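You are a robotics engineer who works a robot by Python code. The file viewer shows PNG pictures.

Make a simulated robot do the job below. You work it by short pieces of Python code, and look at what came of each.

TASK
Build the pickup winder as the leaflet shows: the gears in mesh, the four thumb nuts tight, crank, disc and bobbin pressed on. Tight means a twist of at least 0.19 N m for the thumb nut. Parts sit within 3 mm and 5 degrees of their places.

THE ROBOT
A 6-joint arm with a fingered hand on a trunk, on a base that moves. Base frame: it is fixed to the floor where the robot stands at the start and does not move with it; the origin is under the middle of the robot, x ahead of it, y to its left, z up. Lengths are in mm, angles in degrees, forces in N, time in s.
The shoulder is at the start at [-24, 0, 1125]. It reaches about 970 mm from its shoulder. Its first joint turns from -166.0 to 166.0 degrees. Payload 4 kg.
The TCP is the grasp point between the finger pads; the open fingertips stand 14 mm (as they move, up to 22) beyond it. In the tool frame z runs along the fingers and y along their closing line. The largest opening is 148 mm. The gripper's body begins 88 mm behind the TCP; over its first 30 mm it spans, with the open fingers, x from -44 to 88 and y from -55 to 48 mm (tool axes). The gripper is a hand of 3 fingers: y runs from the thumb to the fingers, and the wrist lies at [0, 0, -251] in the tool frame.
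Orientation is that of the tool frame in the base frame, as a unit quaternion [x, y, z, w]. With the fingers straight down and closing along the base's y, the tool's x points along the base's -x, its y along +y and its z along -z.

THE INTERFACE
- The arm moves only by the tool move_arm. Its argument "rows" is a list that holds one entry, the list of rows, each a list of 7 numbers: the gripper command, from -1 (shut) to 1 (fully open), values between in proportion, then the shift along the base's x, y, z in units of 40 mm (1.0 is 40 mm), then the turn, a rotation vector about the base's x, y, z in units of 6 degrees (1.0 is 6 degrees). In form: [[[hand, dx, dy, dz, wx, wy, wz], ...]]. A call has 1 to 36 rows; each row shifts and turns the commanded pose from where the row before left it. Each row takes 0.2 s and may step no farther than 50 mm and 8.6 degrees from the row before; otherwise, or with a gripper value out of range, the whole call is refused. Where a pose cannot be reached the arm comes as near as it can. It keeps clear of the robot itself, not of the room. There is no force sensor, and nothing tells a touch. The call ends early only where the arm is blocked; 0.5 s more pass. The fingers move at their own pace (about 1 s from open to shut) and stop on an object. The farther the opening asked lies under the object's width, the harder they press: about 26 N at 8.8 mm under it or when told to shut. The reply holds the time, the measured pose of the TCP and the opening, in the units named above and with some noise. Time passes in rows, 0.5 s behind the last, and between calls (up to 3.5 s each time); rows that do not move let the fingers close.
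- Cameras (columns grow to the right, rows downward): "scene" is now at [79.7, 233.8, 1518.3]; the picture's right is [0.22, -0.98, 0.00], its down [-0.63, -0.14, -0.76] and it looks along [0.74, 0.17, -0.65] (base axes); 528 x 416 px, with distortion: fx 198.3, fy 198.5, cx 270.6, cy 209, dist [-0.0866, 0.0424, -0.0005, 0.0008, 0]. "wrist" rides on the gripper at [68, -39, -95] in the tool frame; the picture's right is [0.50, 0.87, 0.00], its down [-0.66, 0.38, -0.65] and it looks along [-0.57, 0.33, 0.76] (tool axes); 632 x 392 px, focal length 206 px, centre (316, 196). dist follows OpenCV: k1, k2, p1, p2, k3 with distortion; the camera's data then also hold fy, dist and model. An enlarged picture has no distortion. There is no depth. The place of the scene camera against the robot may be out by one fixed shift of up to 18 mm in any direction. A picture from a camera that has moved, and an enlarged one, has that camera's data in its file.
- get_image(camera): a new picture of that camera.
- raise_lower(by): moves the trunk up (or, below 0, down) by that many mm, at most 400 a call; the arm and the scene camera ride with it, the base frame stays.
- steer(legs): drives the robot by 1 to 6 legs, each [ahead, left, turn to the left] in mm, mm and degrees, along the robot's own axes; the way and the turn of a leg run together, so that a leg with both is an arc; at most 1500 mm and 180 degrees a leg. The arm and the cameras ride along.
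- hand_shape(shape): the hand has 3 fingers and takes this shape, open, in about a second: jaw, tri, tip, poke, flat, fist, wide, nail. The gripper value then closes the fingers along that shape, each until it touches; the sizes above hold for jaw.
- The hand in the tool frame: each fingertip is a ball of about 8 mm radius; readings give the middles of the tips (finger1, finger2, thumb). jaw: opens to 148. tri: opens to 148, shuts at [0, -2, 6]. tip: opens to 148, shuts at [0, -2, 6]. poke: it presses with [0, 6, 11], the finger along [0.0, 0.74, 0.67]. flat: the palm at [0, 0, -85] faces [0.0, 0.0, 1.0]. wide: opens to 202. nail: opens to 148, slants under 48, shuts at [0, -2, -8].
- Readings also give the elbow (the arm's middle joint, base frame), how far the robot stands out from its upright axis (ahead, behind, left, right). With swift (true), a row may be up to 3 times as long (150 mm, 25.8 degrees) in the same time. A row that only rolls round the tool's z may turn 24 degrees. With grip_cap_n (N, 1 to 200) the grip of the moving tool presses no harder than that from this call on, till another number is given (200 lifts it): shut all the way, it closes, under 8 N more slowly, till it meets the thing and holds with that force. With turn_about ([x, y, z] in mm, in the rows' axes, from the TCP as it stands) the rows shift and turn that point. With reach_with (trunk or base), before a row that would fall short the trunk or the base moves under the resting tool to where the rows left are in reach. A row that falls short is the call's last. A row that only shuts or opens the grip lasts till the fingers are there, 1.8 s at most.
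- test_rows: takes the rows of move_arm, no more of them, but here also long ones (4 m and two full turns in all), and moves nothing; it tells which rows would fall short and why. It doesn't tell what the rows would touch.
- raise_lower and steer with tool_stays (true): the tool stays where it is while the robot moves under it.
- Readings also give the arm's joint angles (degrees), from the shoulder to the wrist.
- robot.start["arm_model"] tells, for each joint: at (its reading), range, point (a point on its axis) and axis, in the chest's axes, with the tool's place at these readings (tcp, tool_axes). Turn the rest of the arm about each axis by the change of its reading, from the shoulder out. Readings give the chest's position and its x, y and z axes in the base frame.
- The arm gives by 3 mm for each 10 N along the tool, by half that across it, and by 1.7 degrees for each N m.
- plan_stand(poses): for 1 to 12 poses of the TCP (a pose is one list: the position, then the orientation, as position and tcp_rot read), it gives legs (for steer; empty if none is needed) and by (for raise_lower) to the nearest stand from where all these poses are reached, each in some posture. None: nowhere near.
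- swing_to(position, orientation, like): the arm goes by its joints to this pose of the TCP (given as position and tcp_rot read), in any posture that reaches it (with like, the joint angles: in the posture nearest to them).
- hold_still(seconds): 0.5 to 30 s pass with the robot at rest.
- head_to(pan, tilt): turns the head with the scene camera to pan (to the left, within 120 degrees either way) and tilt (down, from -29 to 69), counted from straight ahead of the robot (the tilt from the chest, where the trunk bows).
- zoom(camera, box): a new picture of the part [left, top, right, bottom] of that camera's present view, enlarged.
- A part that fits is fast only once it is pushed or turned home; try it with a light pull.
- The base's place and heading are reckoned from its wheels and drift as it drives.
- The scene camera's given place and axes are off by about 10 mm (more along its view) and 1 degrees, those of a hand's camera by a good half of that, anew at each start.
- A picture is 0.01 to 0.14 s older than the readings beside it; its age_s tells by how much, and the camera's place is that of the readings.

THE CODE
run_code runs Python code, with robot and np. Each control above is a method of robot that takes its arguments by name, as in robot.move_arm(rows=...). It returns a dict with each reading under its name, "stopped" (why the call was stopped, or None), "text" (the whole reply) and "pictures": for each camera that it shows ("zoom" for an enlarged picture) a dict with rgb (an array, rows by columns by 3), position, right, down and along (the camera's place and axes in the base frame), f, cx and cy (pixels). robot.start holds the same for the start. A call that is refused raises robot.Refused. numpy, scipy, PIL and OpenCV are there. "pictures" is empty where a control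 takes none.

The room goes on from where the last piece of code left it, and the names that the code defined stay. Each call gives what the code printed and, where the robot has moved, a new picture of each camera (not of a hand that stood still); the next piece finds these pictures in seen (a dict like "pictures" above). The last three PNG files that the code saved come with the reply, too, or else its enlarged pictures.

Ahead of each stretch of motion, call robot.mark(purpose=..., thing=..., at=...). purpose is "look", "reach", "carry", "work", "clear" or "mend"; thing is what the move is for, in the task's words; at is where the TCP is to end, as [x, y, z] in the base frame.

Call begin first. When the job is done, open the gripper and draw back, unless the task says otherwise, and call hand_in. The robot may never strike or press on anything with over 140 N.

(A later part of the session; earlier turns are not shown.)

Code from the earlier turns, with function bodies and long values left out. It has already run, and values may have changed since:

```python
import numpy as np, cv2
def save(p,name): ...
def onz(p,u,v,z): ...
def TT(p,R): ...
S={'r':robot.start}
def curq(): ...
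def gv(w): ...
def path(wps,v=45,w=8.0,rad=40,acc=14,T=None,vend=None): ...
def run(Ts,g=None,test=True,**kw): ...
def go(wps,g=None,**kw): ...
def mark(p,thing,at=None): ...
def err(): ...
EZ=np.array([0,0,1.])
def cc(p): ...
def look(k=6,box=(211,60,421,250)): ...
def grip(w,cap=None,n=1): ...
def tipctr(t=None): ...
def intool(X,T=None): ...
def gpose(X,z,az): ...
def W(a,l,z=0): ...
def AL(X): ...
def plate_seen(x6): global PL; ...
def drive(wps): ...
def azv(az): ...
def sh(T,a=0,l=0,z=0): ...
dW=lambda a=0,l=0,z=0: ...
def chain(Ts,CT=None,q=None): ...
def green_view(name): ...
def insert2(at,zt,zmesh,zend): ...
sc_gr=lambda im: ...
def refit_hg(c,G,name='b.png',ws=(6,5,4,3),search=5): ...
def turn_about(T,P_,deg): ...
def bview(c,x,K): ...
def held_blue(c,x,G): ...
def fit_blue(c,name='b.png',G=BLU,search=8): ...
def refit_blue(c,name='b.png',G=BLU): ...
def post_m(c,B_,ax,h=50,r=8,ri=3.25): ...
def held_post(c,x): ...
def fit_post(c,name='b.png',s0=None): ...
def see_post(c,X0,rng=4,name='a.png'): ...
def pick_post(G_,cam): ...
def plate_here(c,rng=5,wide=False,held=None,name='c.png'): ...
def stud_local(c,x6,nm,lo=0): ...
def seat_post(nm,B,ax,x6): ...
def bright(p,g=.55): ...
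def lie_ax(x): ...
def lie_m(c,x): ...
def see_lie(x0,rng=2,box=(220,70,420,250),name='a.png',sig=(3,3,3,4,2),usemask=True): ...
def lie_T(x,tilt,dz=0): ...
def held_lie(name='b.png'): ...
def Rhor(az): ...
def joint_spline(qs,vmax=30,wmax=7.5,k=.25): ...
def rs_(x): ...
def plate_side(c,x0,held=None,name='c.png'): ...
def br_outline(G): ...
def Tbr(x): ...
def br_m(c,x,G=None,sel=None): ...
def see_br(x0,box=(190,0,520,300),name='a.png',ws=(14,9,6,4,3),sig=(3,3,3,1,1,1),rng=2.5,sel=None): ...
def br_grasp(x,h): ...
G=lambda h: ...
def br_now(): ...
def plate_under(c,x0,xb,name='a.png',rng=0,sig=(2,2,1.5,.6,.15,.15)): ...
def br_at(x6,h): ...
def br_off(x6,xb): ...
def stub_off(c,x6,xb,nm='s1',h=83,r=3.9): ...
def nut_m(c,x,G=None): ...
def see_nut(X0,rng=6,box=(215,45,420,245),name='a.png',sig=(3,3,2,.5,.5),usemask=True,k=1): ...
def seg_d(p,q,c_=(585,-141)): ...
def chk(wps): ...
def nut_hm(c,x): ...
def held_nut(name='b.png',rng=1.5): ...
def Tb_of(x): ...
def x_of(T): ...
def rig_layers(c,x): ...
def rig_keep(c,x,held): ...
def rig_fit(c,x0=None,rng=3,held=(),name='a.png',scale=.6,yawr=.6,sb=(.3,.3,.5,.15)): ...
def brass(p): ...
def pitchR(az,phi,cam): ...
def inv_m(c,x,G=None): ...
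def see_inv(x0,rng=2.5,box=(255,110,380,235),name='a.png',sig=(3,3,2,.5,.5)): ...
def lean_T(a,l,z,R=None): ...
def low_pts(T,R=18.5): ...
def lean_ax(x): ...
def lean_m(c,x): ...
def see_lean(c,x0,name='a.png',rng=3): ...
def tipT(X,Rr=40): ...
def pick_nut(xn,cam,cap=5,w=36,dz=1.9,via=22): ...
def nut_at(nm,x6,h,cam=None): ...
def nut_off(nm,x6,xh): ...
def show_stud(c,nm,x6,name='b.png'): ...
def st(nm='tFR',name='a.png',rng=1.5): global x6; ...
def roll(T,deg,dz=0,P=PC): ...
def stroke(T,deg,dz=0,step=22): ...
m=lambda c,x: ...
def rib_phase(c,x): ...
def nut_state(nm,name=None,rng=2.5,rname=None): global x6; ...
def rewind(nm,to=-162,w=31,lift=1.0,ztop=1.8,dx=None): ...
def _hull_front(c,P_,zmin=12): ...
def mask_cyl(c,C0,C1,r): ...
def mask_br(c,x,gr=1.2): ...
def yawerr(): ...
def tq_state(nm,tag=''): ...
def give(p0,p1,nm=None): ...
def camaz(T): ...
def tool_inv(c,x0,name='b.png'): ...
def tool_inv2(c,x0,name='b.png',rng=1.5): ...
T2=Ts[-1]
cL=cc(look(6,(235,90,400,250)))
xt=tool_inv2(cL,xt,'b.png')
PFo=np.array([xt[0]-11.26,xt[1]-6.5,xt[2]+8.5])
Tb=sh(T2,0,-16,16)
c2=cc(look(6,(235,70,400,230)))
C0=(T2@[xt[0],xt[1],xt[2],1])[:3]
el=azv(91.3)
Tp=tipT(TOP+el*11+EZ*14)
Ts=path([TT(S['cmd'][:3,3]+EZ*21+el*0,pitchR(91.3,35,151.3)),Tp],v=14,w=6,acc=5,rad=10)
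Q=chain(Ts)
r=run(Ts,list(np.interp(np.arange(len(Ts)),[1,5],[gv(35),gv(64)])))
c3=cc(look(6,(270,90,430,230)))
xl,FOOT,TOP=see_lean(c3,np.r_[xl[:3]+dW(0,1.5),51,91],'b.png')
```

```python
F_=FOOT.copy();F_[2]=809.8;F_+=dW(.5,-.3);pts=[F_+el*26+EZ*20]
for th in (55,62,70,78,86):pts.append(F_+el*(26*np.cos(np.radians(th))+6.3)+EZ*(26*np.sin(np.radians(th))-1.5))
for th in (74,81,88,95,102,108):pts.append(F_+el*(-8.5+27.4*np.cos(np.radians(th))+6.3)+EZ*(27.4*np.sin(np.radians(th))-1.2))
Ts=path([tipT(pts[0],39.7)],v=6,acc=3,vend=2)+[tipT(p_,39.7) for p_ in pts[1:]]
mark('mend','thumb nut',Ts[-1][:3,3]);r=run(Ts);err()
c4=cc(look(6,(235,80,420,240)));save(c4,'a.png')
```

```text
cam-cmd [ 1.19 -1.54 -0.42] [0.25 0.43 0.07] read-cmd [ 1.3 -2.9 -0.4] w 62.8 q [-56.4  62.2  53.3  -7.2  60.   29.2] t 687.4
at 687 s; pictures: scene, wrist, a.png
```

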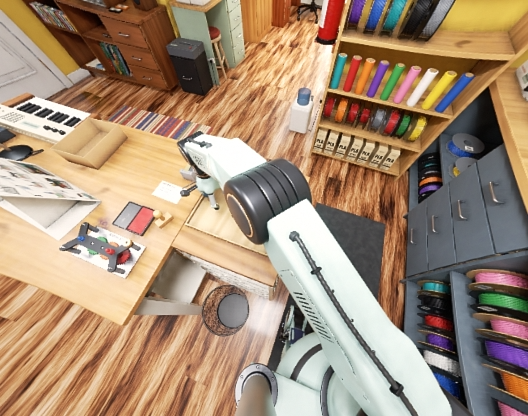

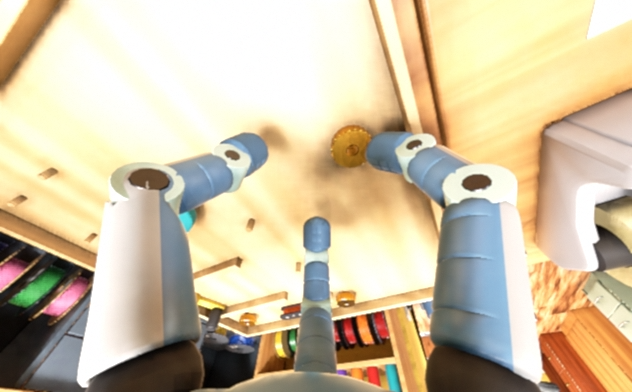

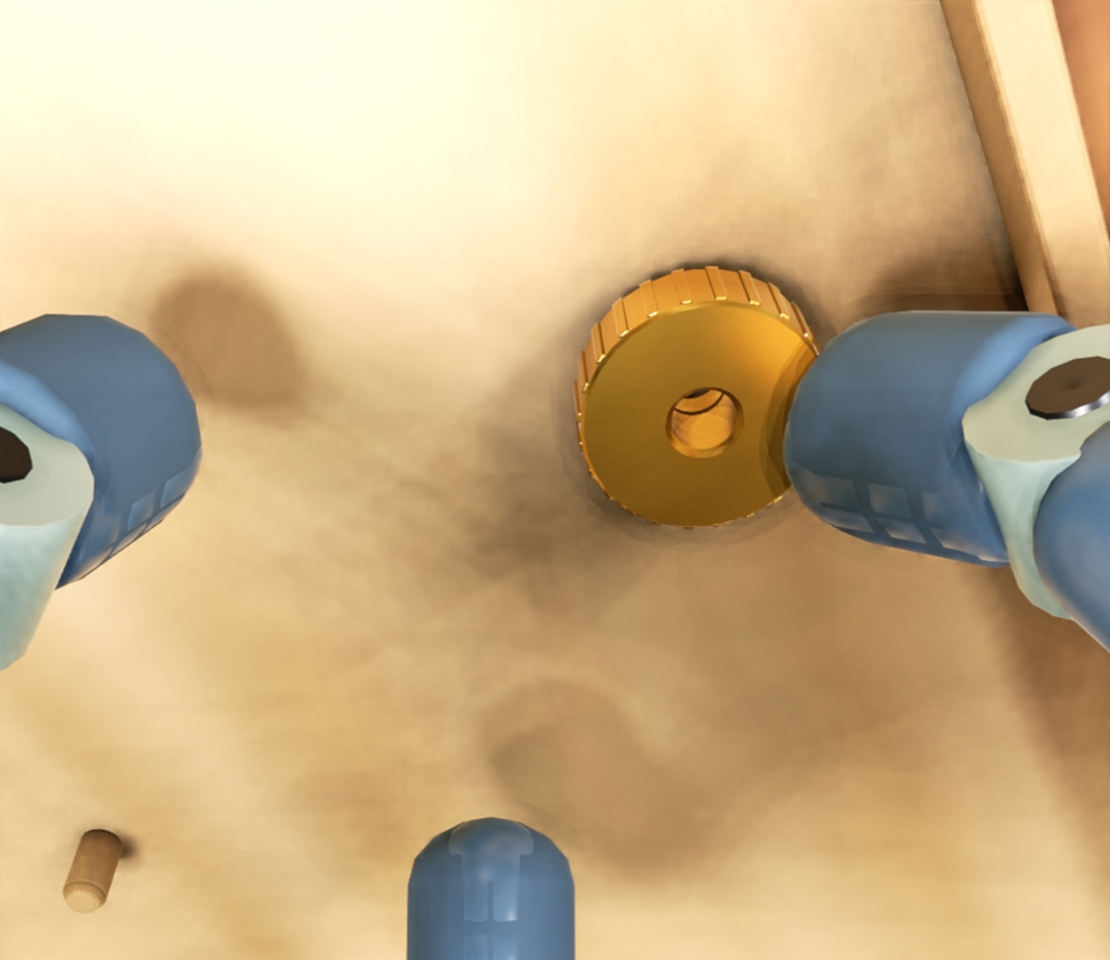

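```python
X0=onz(c4,705,422,821.6);xn,c=see_nut(X0,2,box=(280,100,420,210),sig=(3,3,2,4,4),k=2)
assert np.abs(xn[3:]).max()<4
def pick_nut(xn,cam,cap=5,w=33,dz=1.0,via=20,ask=17,ztop=None):
    Tg=gpose(xn[:3],xn[2]+dz,cam);mark('reach','thumb nut',Tg[:3,3])
    r=go([sh(Tg,0,0,via),Tg],g=gv(w),v=18,acc=7,rad=6,w=8.3)
    x,c=see_nut(np.r_[xn[:3],0,0],2.5,box=(255,110,380,235),name=None);o=intool(x[:3])-[.3,.8,dz]
    if np.abs(o[:2]).max()>1.3 or abs(o[2])>.7:
        Tg=gpose(x[:3],x[2]+dz,cam);r=run([Tg]);x,c=see_nut(np.r_[x[:3],0,0],2,box=(255,110,380,235),name=None)
    S['nutT']=np.r_[intool(x[:3]),0,0];print(r['fingertips'])
    assert np.linalg.norm(S['nutT'][:3]-[.3,.8,dz])<2.2
    r=grip(ask,cap);held_nut(None);mark('carry','thumb nut')
    r=run([sh(Tg,0,0,3),sh(Tg,0,0,9),sh(Tg,0,0,16)]);print(r['width'],r['fingertips']);return held_nut()
print(AL(S['cmd'][:3,3]))
xh=pick_nut(xn,211)
```

```text
nut top [947.88 -20.5  820.83] [-1.4 -0.2] n=88 in=0.84 med=0.35 in tool [23.03 12.36 19.83]
[949.282 -46.598 840.659]
nut top [946.45 -20.32 822.93] [-0.4  0.1] n=92 in=0.83 med=0.41 in tool [ 1.72  1.01 -1.1 ]
nut top [946.55 -21.02 822.98] [-0.4  0.1] n=94 in=0.80 med=0.38 in tool [0.22 0.1  0.95]
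[[21.0, 11.6, 5.1], [-20.5, 11.9, 5.6], [0.5, -24.1, 6.6]]
w 24.2 [[17.4, 10.2, 6.4], [-16.5, 9.6, 4.4], [0.3, -18.9, 4.7]] t 691.6
held nut in tool [1.35 0.01 0.11] tilt [-1.3 -0.4] n=76 in=0.80 med=0.44 [0.1  0.18 0.27 0.53 0.48] tips [0.6 0.5 5.2] 19.4
23.4 [[16.4, 10.1, 4.9], [-15.5, 9.2, 5.5], [0.6, -17.8, 6.3]]
held nut in tool [0.87 0.13 0.56] tilt [ 0.4 -1.6] n=76 in=0.79 med=0.36 [0.09 0.16 0.26 0.61 0.44] tips [0.7 0.6 5.6] 18.4
at 693 s; pictures: scene, wrist, a.png, b.png
```

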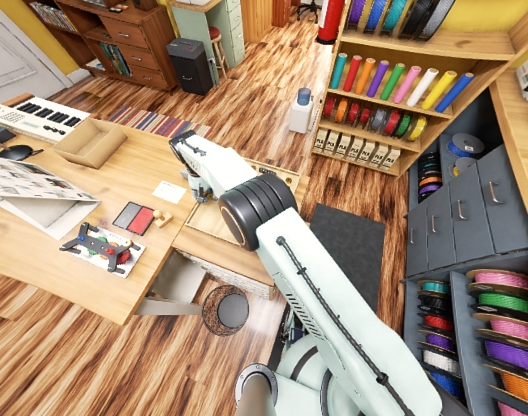

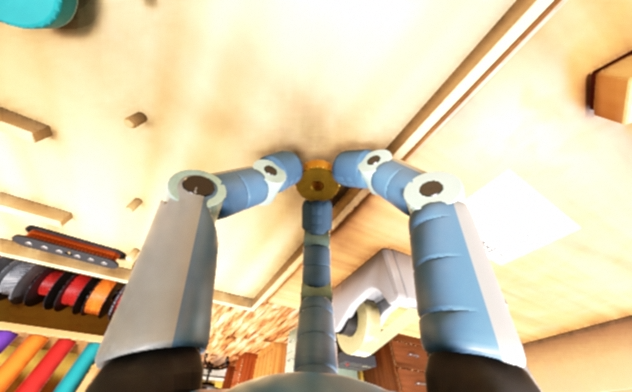

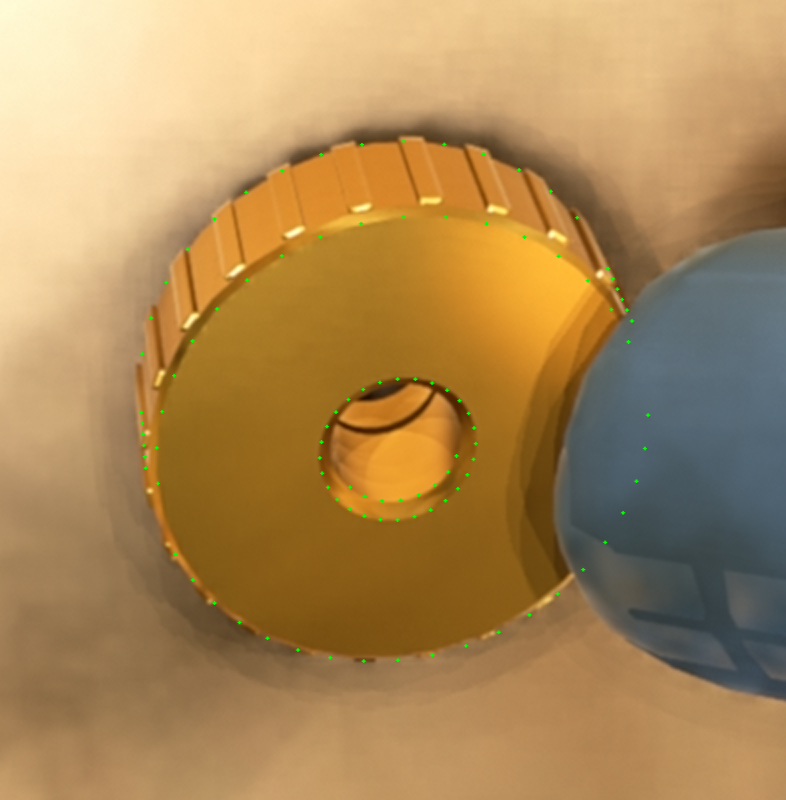

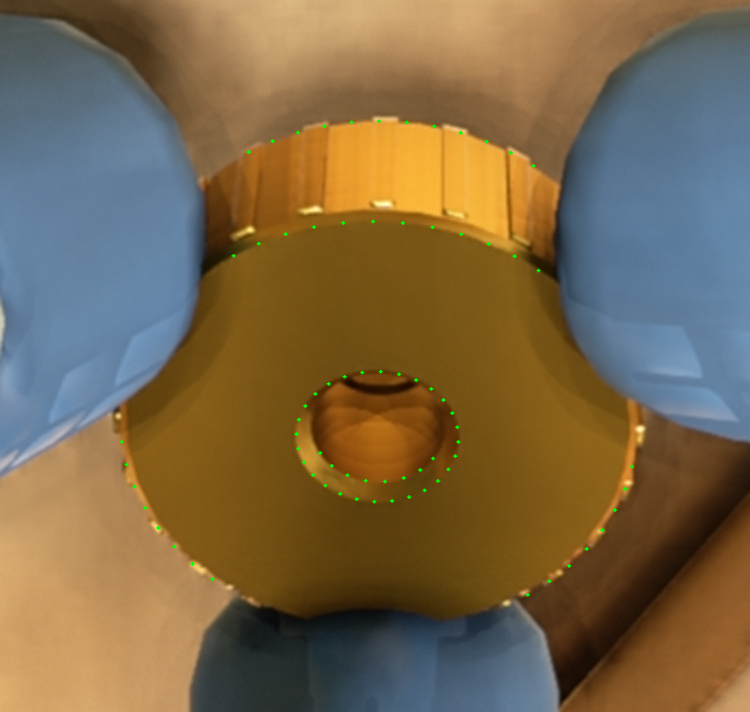

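```python
T=S['cmd'].copy();T[2,3]=908;mark('carry','thumb nut',W(588,124,908))
r=go([T],v=12,acc=3);print(r['width'],r['fingertips'],r['time_s']);xh=held_nut()
```

```text
23.4 [[16.4, 10.1, 4.9], [-15.5, 9.2, 5.5], [0.6, -17.8, 6.3]] 695.0
held nut in tool [0.59 0.23 1.04] tilt [-1.1 -0.7] n=76 in=0.74 med=0.50 [0.12 0.21 0.32 0.55 0.45] tips [0.7 0.6 5.6] 18.4
at 695 s; pictures: scene, wrist, b.png
```

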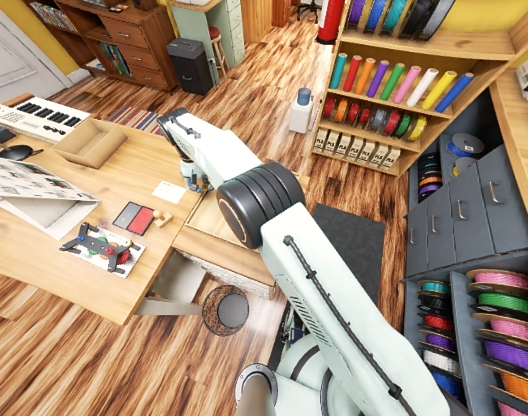

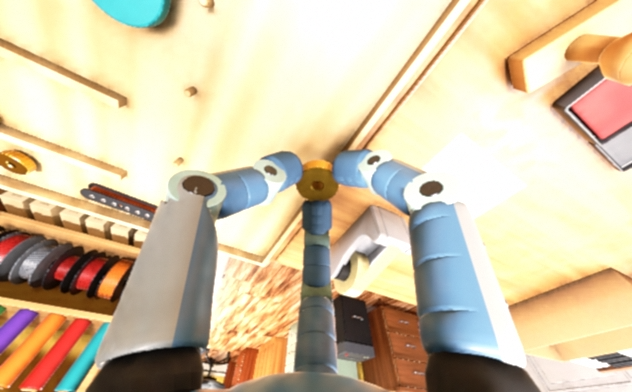

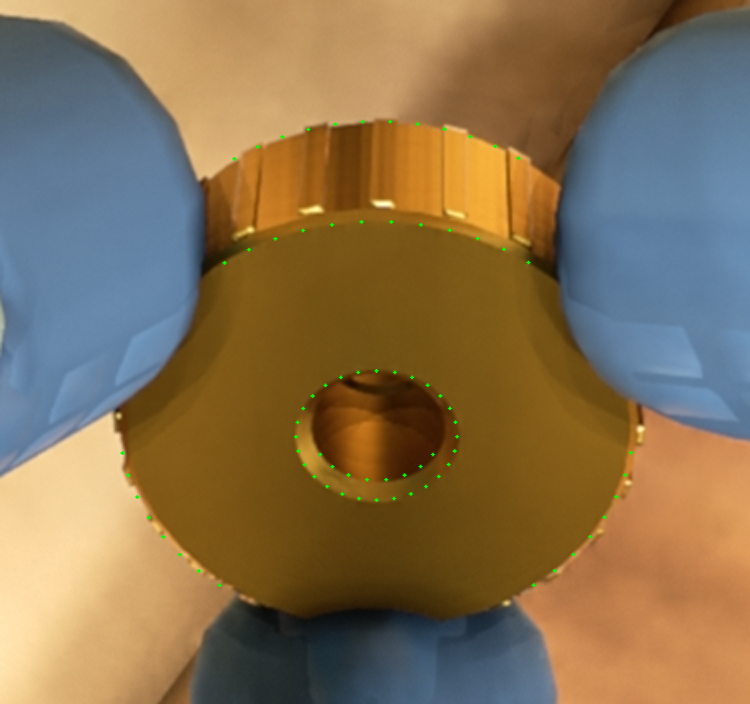

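```python
b=S['r']['robot x, y, heading'];B=AL([b[0],b[1],0])[:2];tcp=AL(S['cmd'][:3,3])[:2];stand=tuple(B+np.array([588,124])-tcp);print(stand,chk([stand]))
r=drive([stand]);print(r['width'],r['fingertips']);xh=held_nut()
c=cc(look(5,(100,0,540,290)));x6=rig_fit(c,rng=14,held=[(xh[:3],xh[:3]-EZ*12,14.5)])
```

```text
(np.float64(256.58527610407896), np.float64(-475.0165085803176)) [(433, 286)]
base [ 259.1 -476.7] 0.8 tcp [597.  121.6 908. ] t 697.5
23.4 [[16.4, 10.1, 4.9], [-15.5, 9.2, 5.5], [0.6, -17.8, 6.3]]
held nut in tool [1.09 0.03 0.25] tilt [ 0.1 -1.4] n=76 in=0.83 med=0.32 [0.09 0.18 0.27 0.5  0.43] tips [0.7 0.6 5.6] 18.4
rig [627.47 220.95 814.23] [34.06 -0.06 -0.79  0.39  0.23 51.16 -0.2 ] n=142 in=0.77 med=0.37 [49, 45, 48]
at 698 s; pictures: scene, wrist, b.png, a.png
```

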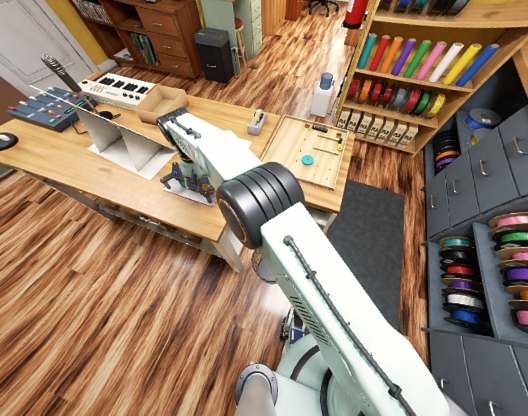

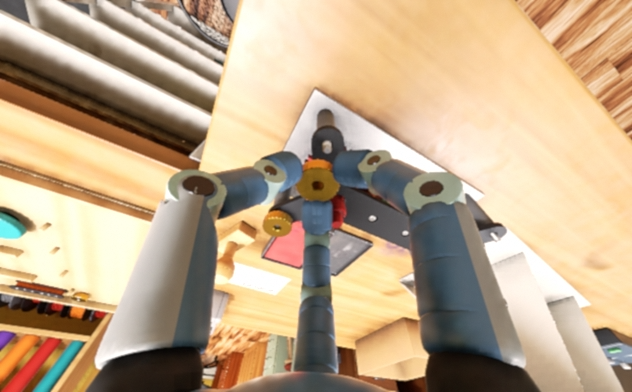

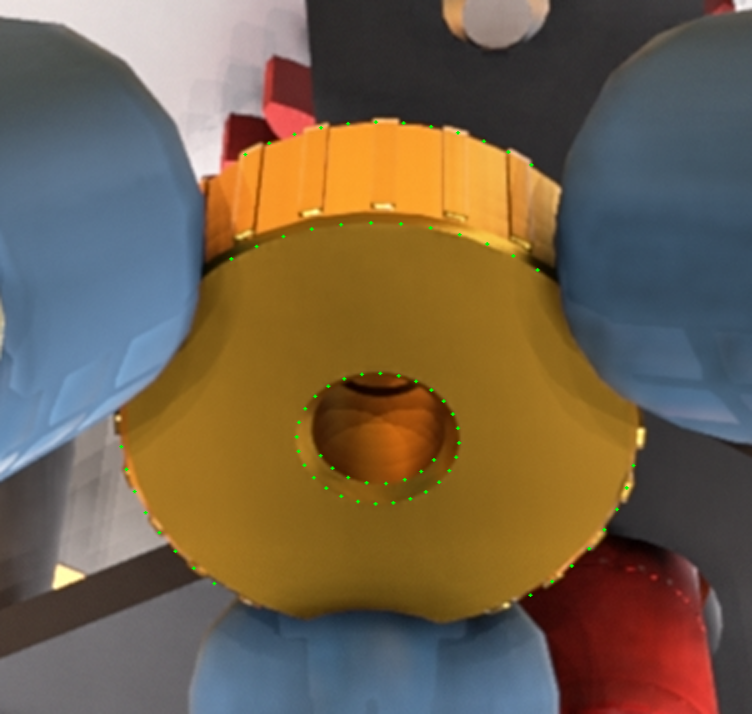

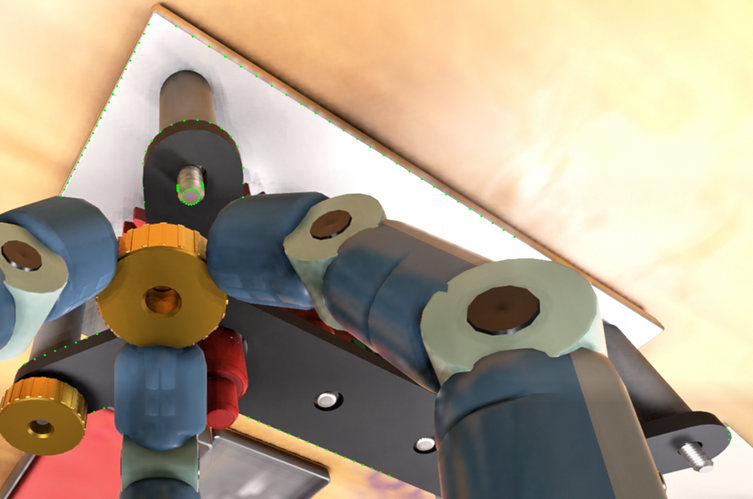

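```python
plate_seen(x6[:6]);S['nutT'][:3]=[.8,.15,.65]
show_stud(c,'tNR',x6,'c.png')
mark('carry','thumb nut',nut_at('tNR',x6,60)[:3,3])
r=go([nut_at('tNR',x6,75),nut_at('tNR',x6,67.5)],v=8,acc=3,rad=5);err();o=st('tNR')
```

```text
cam-cmd [-0.97 -1.61 -1.28] [-0.22  0.37  0.06] read-cmd [-1.7 -1.4 -0.9] w 23.0 q [-58.9  62.2  44.7  -6.9  69.3 -29. ] t 699.2
held nut in tool [1.16 0.22 0.67] tilt [-0.6  1.5] n=76 in=0.83 med=0.31 [0.09 0.17 0.25 0.47 0.41] tips [0.7 0.7 5.6] 18.6
rig [632.12 221.14 814.16] [34.04  0.08 -0.9   0.58  0.18 51.1  -0.22] n=84 in=0.74 med=0.39 [31, 53, 0]
nut vs stud [-1.39  0.33] bottom at 67.89
at 699 s; pictures: scene, wrist, c.png, b.png, a.png
```

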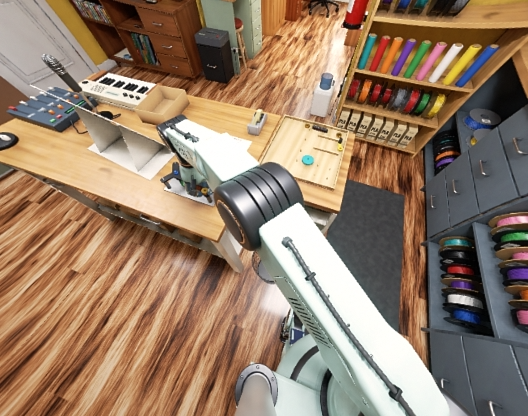

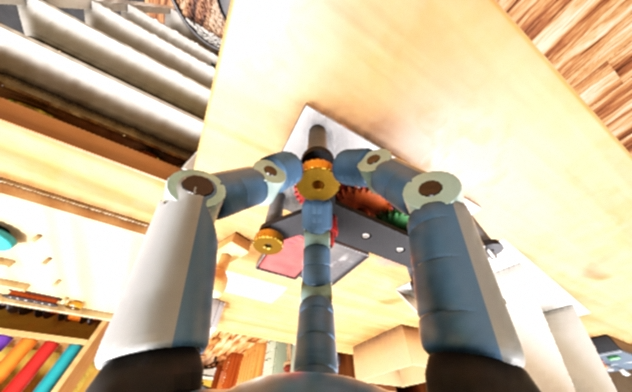

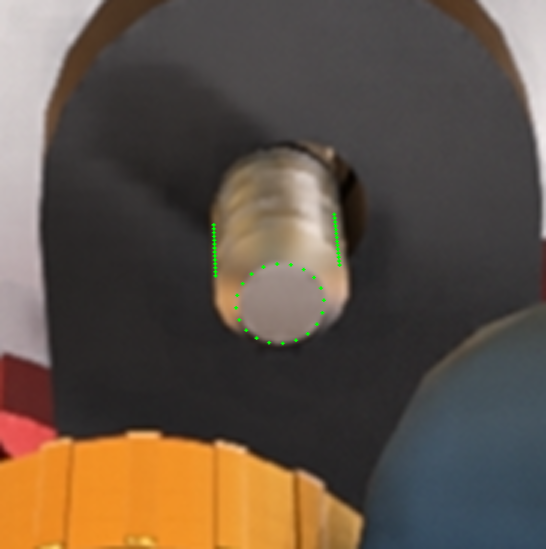

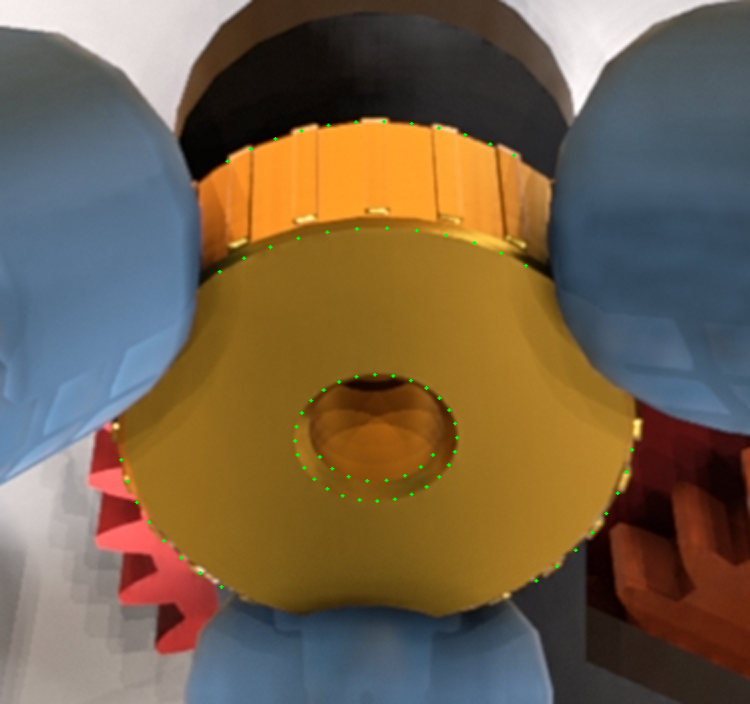

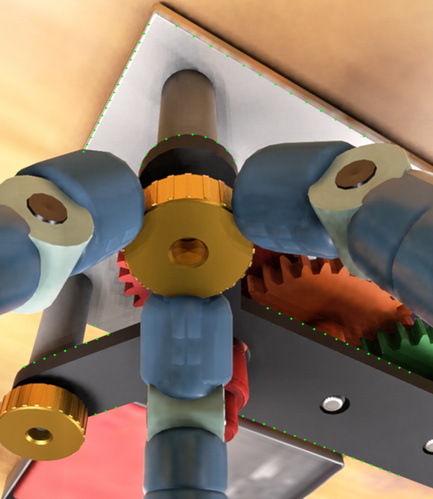

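```python
x6c=x6.copy();x6c[:3]+=dW(-.3,0);S['nutT'][:3]=[.95,.25,.7]
Ta=nut_at('tNR',x6c,66.5);Ts=[Ta]+path([nut_at('tNR',x6c,61)],v=2,acc=2,T=Ta);r=run(Ts);err();print(r['fingertips']);o=st('tNR')
```

```text
cam-cmd [-0.91  0.1  -1.68] [-0.29  0.45  0.05] read-cmd [-1.5 -2.4 -0.1] w 22.9 q [-58.8  62.7  44.6  -6.9  68.8 -29.1] t 700.5
[[17.3, 9.9, 5.9], [-16.3, 8.4, 6.1], [0.0, -17.9, 5.1]]
held nut in tool [1.5  0.14 0.59] tilt [ 0.  -0.3] n=76 in=0.75 med=0.40 [0.09 0.17 0.25 0.49 0.41] tips [0.9 0.8 5.7] 18.8
rig [632.25 220.8  814.17] [33.91 -0.   -1.03  0.86  0.3  50.91 -0.25] n=80 in=0.78 med=0.40 [31, 50, 0]
nut vs stud [-0.59  0.04] bottom at 61.06
at 700 s; pictures: scene, wrist, b.png, a.png
```

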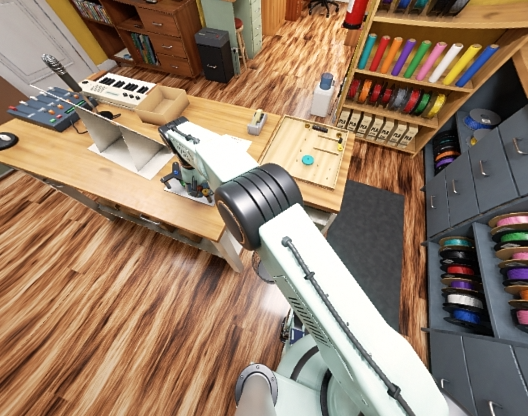

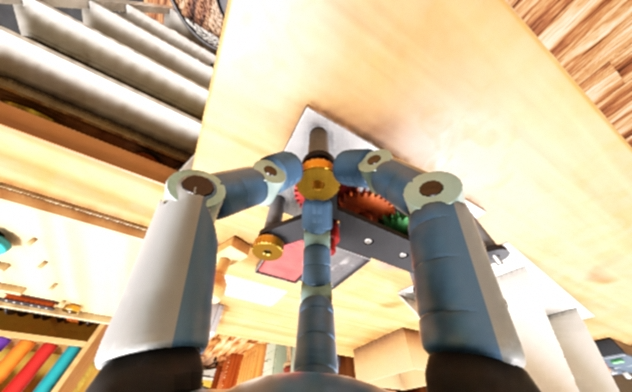

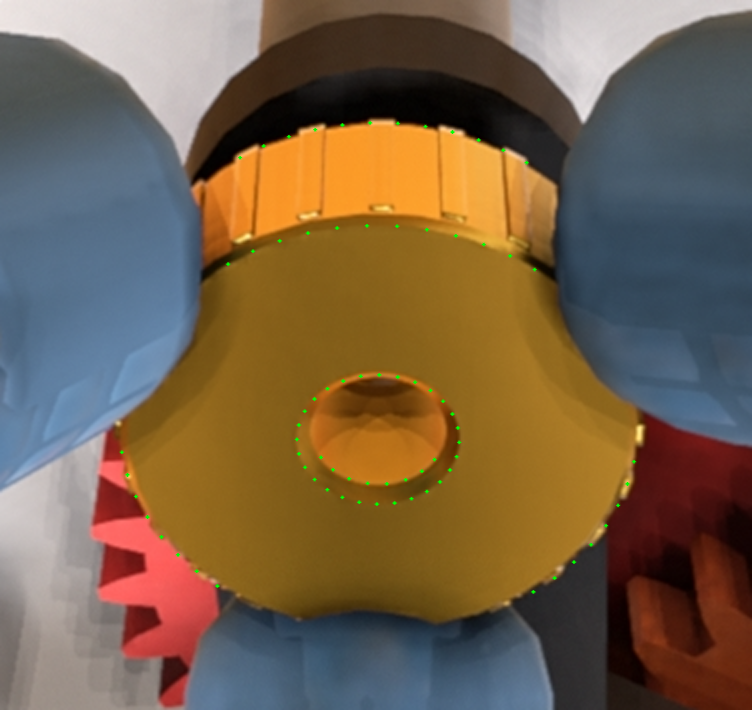

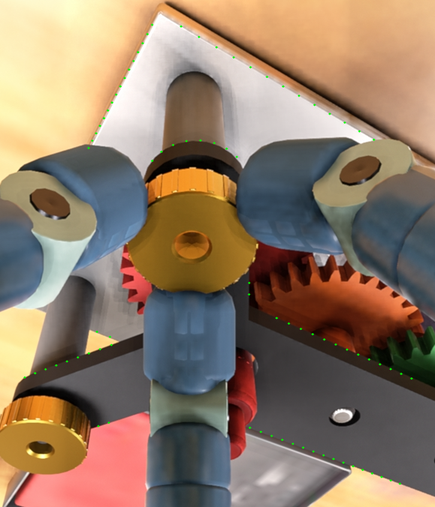

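```python
deg=166-curq()[5];Ts=stroke(S['cmd'],deg,-.55,18);n=len(Ts)
Ts=[sh(S['cmd'],0,0,-1)]+[sh(t,0,0,-1.7) for t in Ts]
mark('work','thumb nut',Ts[-1][:3,3]);r=run(Ts,gv(17),grip_cap_n=8);TURN=deg;print(r['width'],r['fingertips'],yawerr());o=nut_state('tNR','b.png',rname='a.png')
```

```text
24.0 [[17.2, 9.5, 4.6], [-16.0, 9.5, 4.9], [0.1, -17.6, 4.8]] (np.float64(-0.10460974432087729), array([-2.558, -0.827, -0.504]))
held nut in tool [1.36 1.05 0.09] tilt [0.6 0.3] n=76 in=0.75 med=0.41 [0.13 0.15 0.28 0.56 0.47] tips [0.6 1.  4.8] 18.6
rig [631.93 221.65 813.37] [34.51  0.18 -0.88  0.56 -0.06 51.19 -0.22] n=92 in=0.96 med=0.15 [58, 54, 0]
nut vs stud [ 0.25 -0.14] bottom at 60.32
   rib phase on plate 9.4 plate yaw 34.51 J6 166.9
at 703 s; pictures: scene, wrist, b.png, a.png
```

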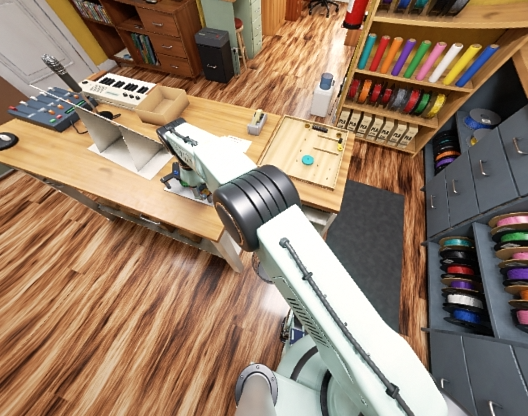

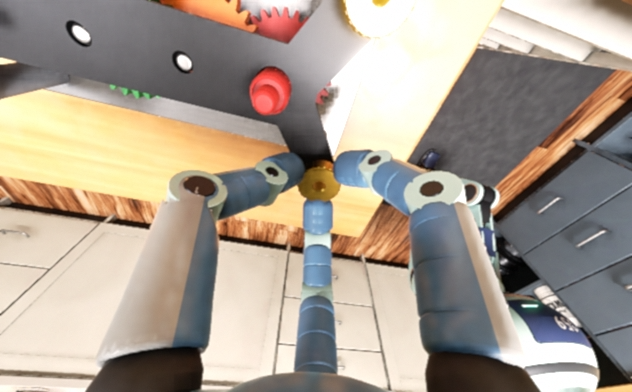

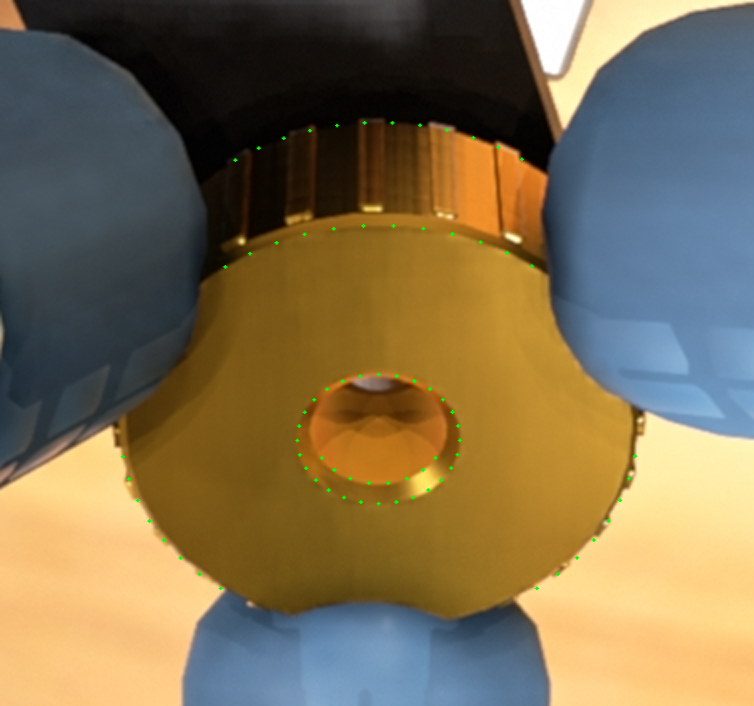

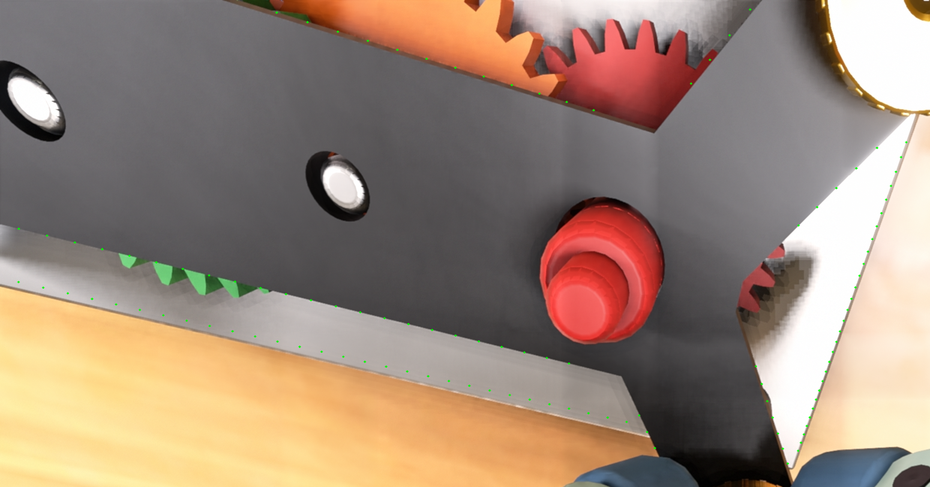

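```python
def spin(nm,deg=None,to=-166,ztop=1.3,name='b.png',cap=8,ask=17):
    global TURN
    r=rewind(nm,to=to,ztop=ztop);r=run([S['cmd']],gv(ask),test=False,grip_cap_n=cap)
    deg=166-curq()[5] if deg is None else deg
    r=run(stroke(S['cmd'],deg,-deg/360,22));TURN+=deg;t=np.array(r['fingertips']);o=tipctr()[0]
    print('turned',round(TURN),'w',r['width'],'finger lag',(np.array([30,150])-np.degrees(np.arctan2(t[:2,1]-.5,t[:2,0]))).round(0),'z',t[:,2],'give',round(yawerr()[0],2),'t',r['time_s'])
    return nut_state(nm,name)
o=spin('tNR',name='a.png')
```

```text
turned 527 w 23.2 finger lag [ 4. -2.] z [5.4 5.6 5.7] give -0.3 t 712.5
held nut in tool [0.5  1.12 0.44] tilt [-0.4  0.4] n=76 in=0.72 med=0.63 [0.15 0.17 0.3  0.72 0.6 ] tips [-0.6  1.   5.6] 18.9
rig [631.61 220.85 813.8 ] [34.61  0.1  -0.7   0.81  0.04 51.19 -0.24] n=95 in=0.95 med=0.20 [58, 53, 0]
nut vs stud [0.05 0.21] bottom at 59.54
   rib phase on plate 11.2 plate yaw 34.61 J6 166.1
at 712 s; pictures: scene, wrist, a.png
```

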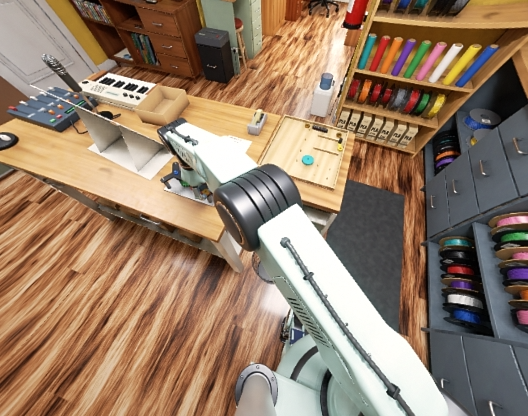

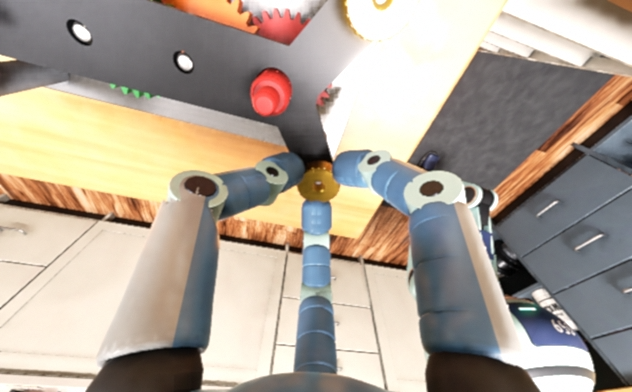

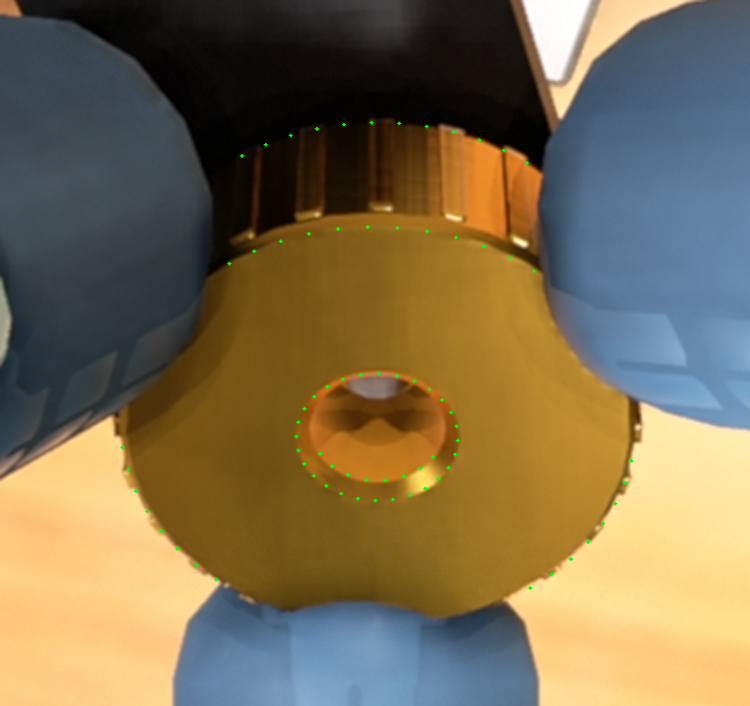

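```python
o=spin('tNR',name='a.png');o=spin('tNR',name='b.png')
```

```text
turned 859 w 22.5 finger lag [ 2. -4.] z [4.6 5.1 5.5] give -0.49 t 721.1
held nut in tool [0.19 0.47 0.02] tilt [0.3 0.5] n=76 in=0.83 med=0.46 [0.16 0.18 0.32 0.54 0.51] tips [-1.   1.3  5.1] 18.3
rig [631.1  221.01 815.13] [34.49  0.18 -0.47  0.77 -0.05 51.02 -0.25] n=96 in=0.93 med=0.18 [58, 53, 0]
nut vs stud [0.24 0.35] bottom at 58.54
   rib phase on plate 9.0 plate yaw 34.49 J6 166.0
turned 1191 w 21.5 finger lag [-2.  3.] z [5.2 6.2 6.4] give -0.36 t 730.0
held nut in tool [0.79 0.7  1.51] tilt [-0.1  0.8] n=76 in=0.83 med=0.49 [0.15 0.18 0.32 0.59 0.6 ] tips [0.5 1.2 5.9] 18.3
rig [630.47 221.02 815.12] [34.38  0.1   0.01  0.73 -0.4  50.64 -0.04] n=112 in=0.89 med=0.16 [58, 54, 0]
nut vs stud [0.74 0.08] bottom at 56.93
   rib phase on plate 9.6 plate yaw 34.38 J6 165.9
at 730 s; pictures: scene, wrist, a.png, b.png
```

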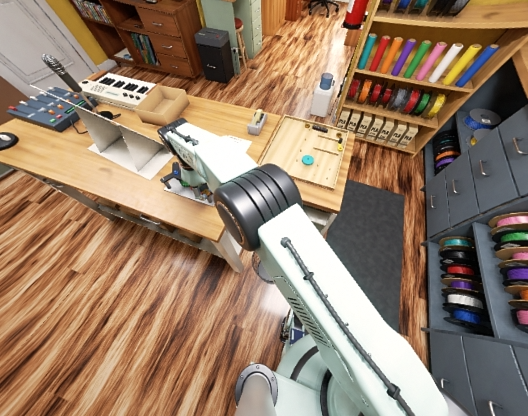

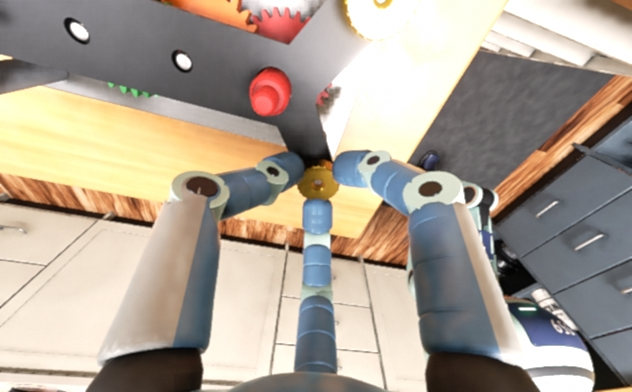

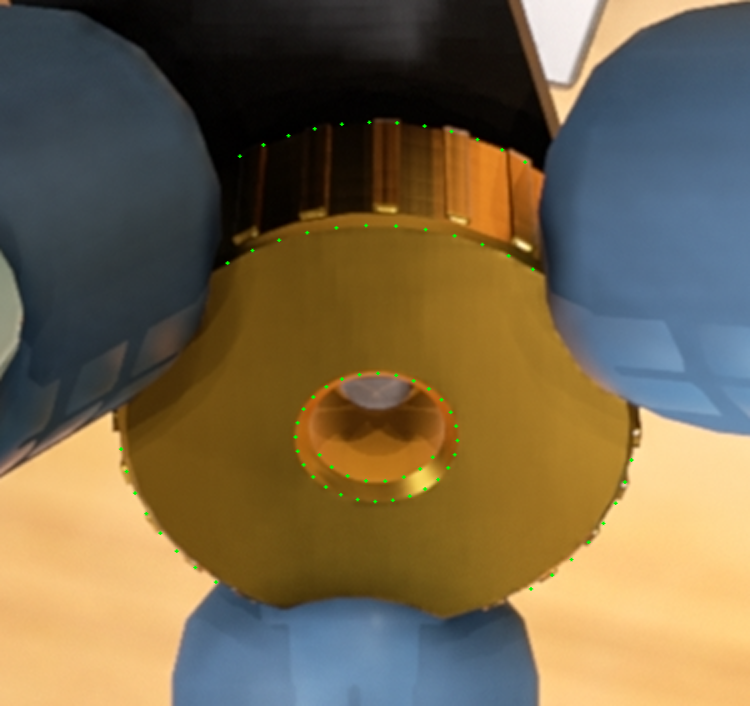

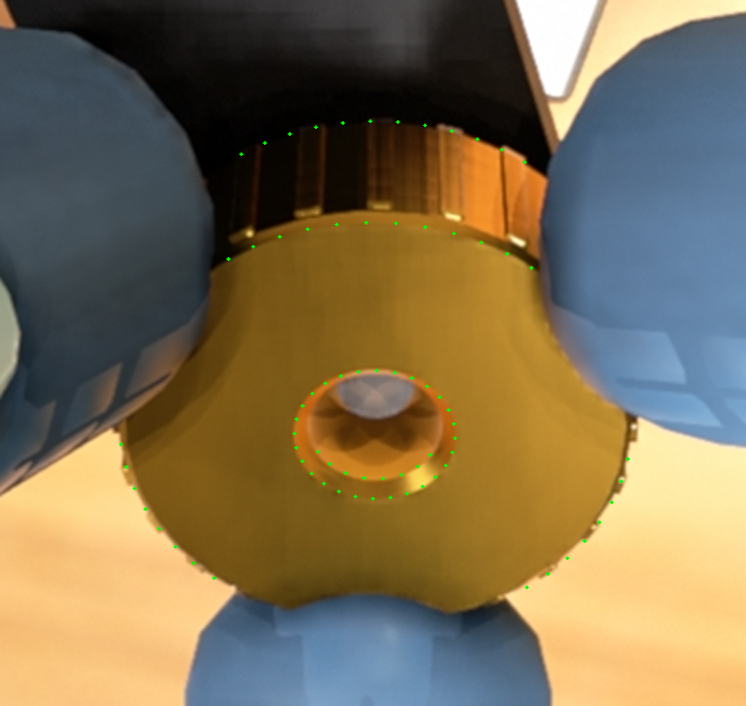

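```python
o=spin('tNR',deg=272,ztop=.9,name='a.png')
```

```text
turned 1463 w 21.9 finger lag [7. 2.] z [5.2 6.3 5.8] give 0.03 t 739.0
held nut in tool [ 0.99  0.04 -0.04] tilt [-0.   0.4] n=76 in=0.84 med=0.42 [0.07 0.18 0.26 0.61 0.47] tips [-0.4 -0.   5.8] 18.6
rig [631.42 220.99 815.71] [33.87 -0.18  0.08  0.69 -0.01 49.89  0.02] n=62 in=0.95 med=0.28 [28, 34, 0]
nut vs stud [0.44 0.21] bottom at 55.99
   rib phase on plate 10.8 plate yaw 33.87 J6 105.6
at 739 s; pictures: scene, wrist, a.png
```

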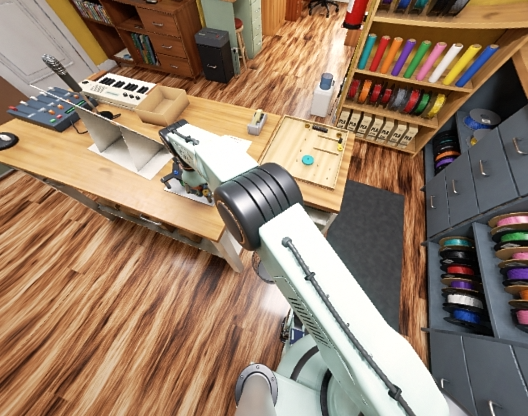

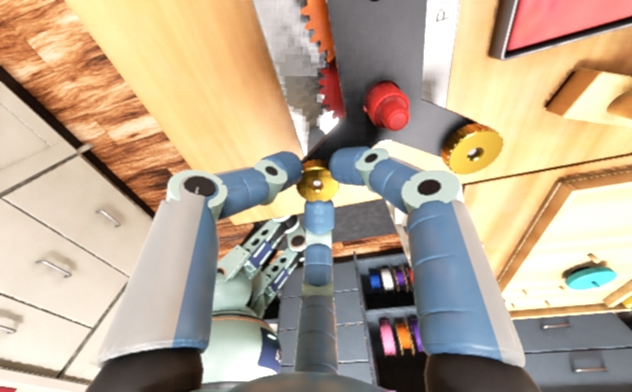

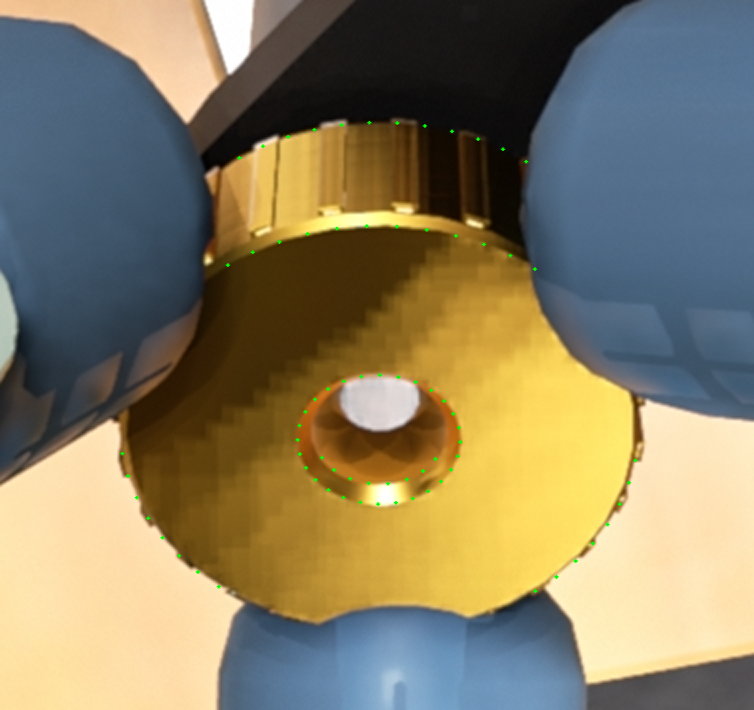

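```python
def lagstr():
    t=np.array(S['r']['fingertips']);return f"w {S['r']['width']} lag {(np.array([30,150])-np.degrees(np.arctan2(t[:2,1]-.5,t[:2,0]))).round(0)} z {t[:,2]} give {yawerr()[0]:.2f} J6 {curq()[5]}"
r=run([S['cmd']],gv(12),test=False,grip_cap_n=20);print(lagstr());held_nut('a.png')
r=run(stroke(S['cmd'],26,-.3,9));print(lagstr());xb,cb=tq_state('tNR');held_nut('b.png')
```

```text
w 21.9 lag [ 9. -1.] z [4.6 4.7 5.1] give 0.37 J6 105.4
held nut in tool [ 1.09 -0.12 -0.28] tilt [0.4 0.7] n=76 in=0.80 med=0.36 [0.06 0.15 0.22 0.51 0.39] tips [0.6 0.1 4.8] 17.2
w 22.4 lag [ 9. -1.] z [4.6 4.7 5.1] give 0.28 J6 131.5
rig [631.67 220.88 815.46] [33.97 -0.2   0.24  0.8  -0.11 50.15 -0.26] n=72 in=0.85 med=0.25 [35, 37, 0]
 yaw rig 33.97 yaw cam 0.28 [-2.7 -1.7 -3.1] tips [[16.5, 6.8, 4.6], [-14.4, 8.6, 4.7], [-0.3, -17.1, 5.1]] w 22.4
held nut in tool [ 0.92 -0.09 -0.49] tilt [0.8 0.3] n=76 in=0.78 med=0.46 [0.04 0.2  0.27 0.52 0.39] tips [0.6 0.1 4.8] 17.2
at 741 s; pictures: scene, wrist, a.png, c.png, b.png
```

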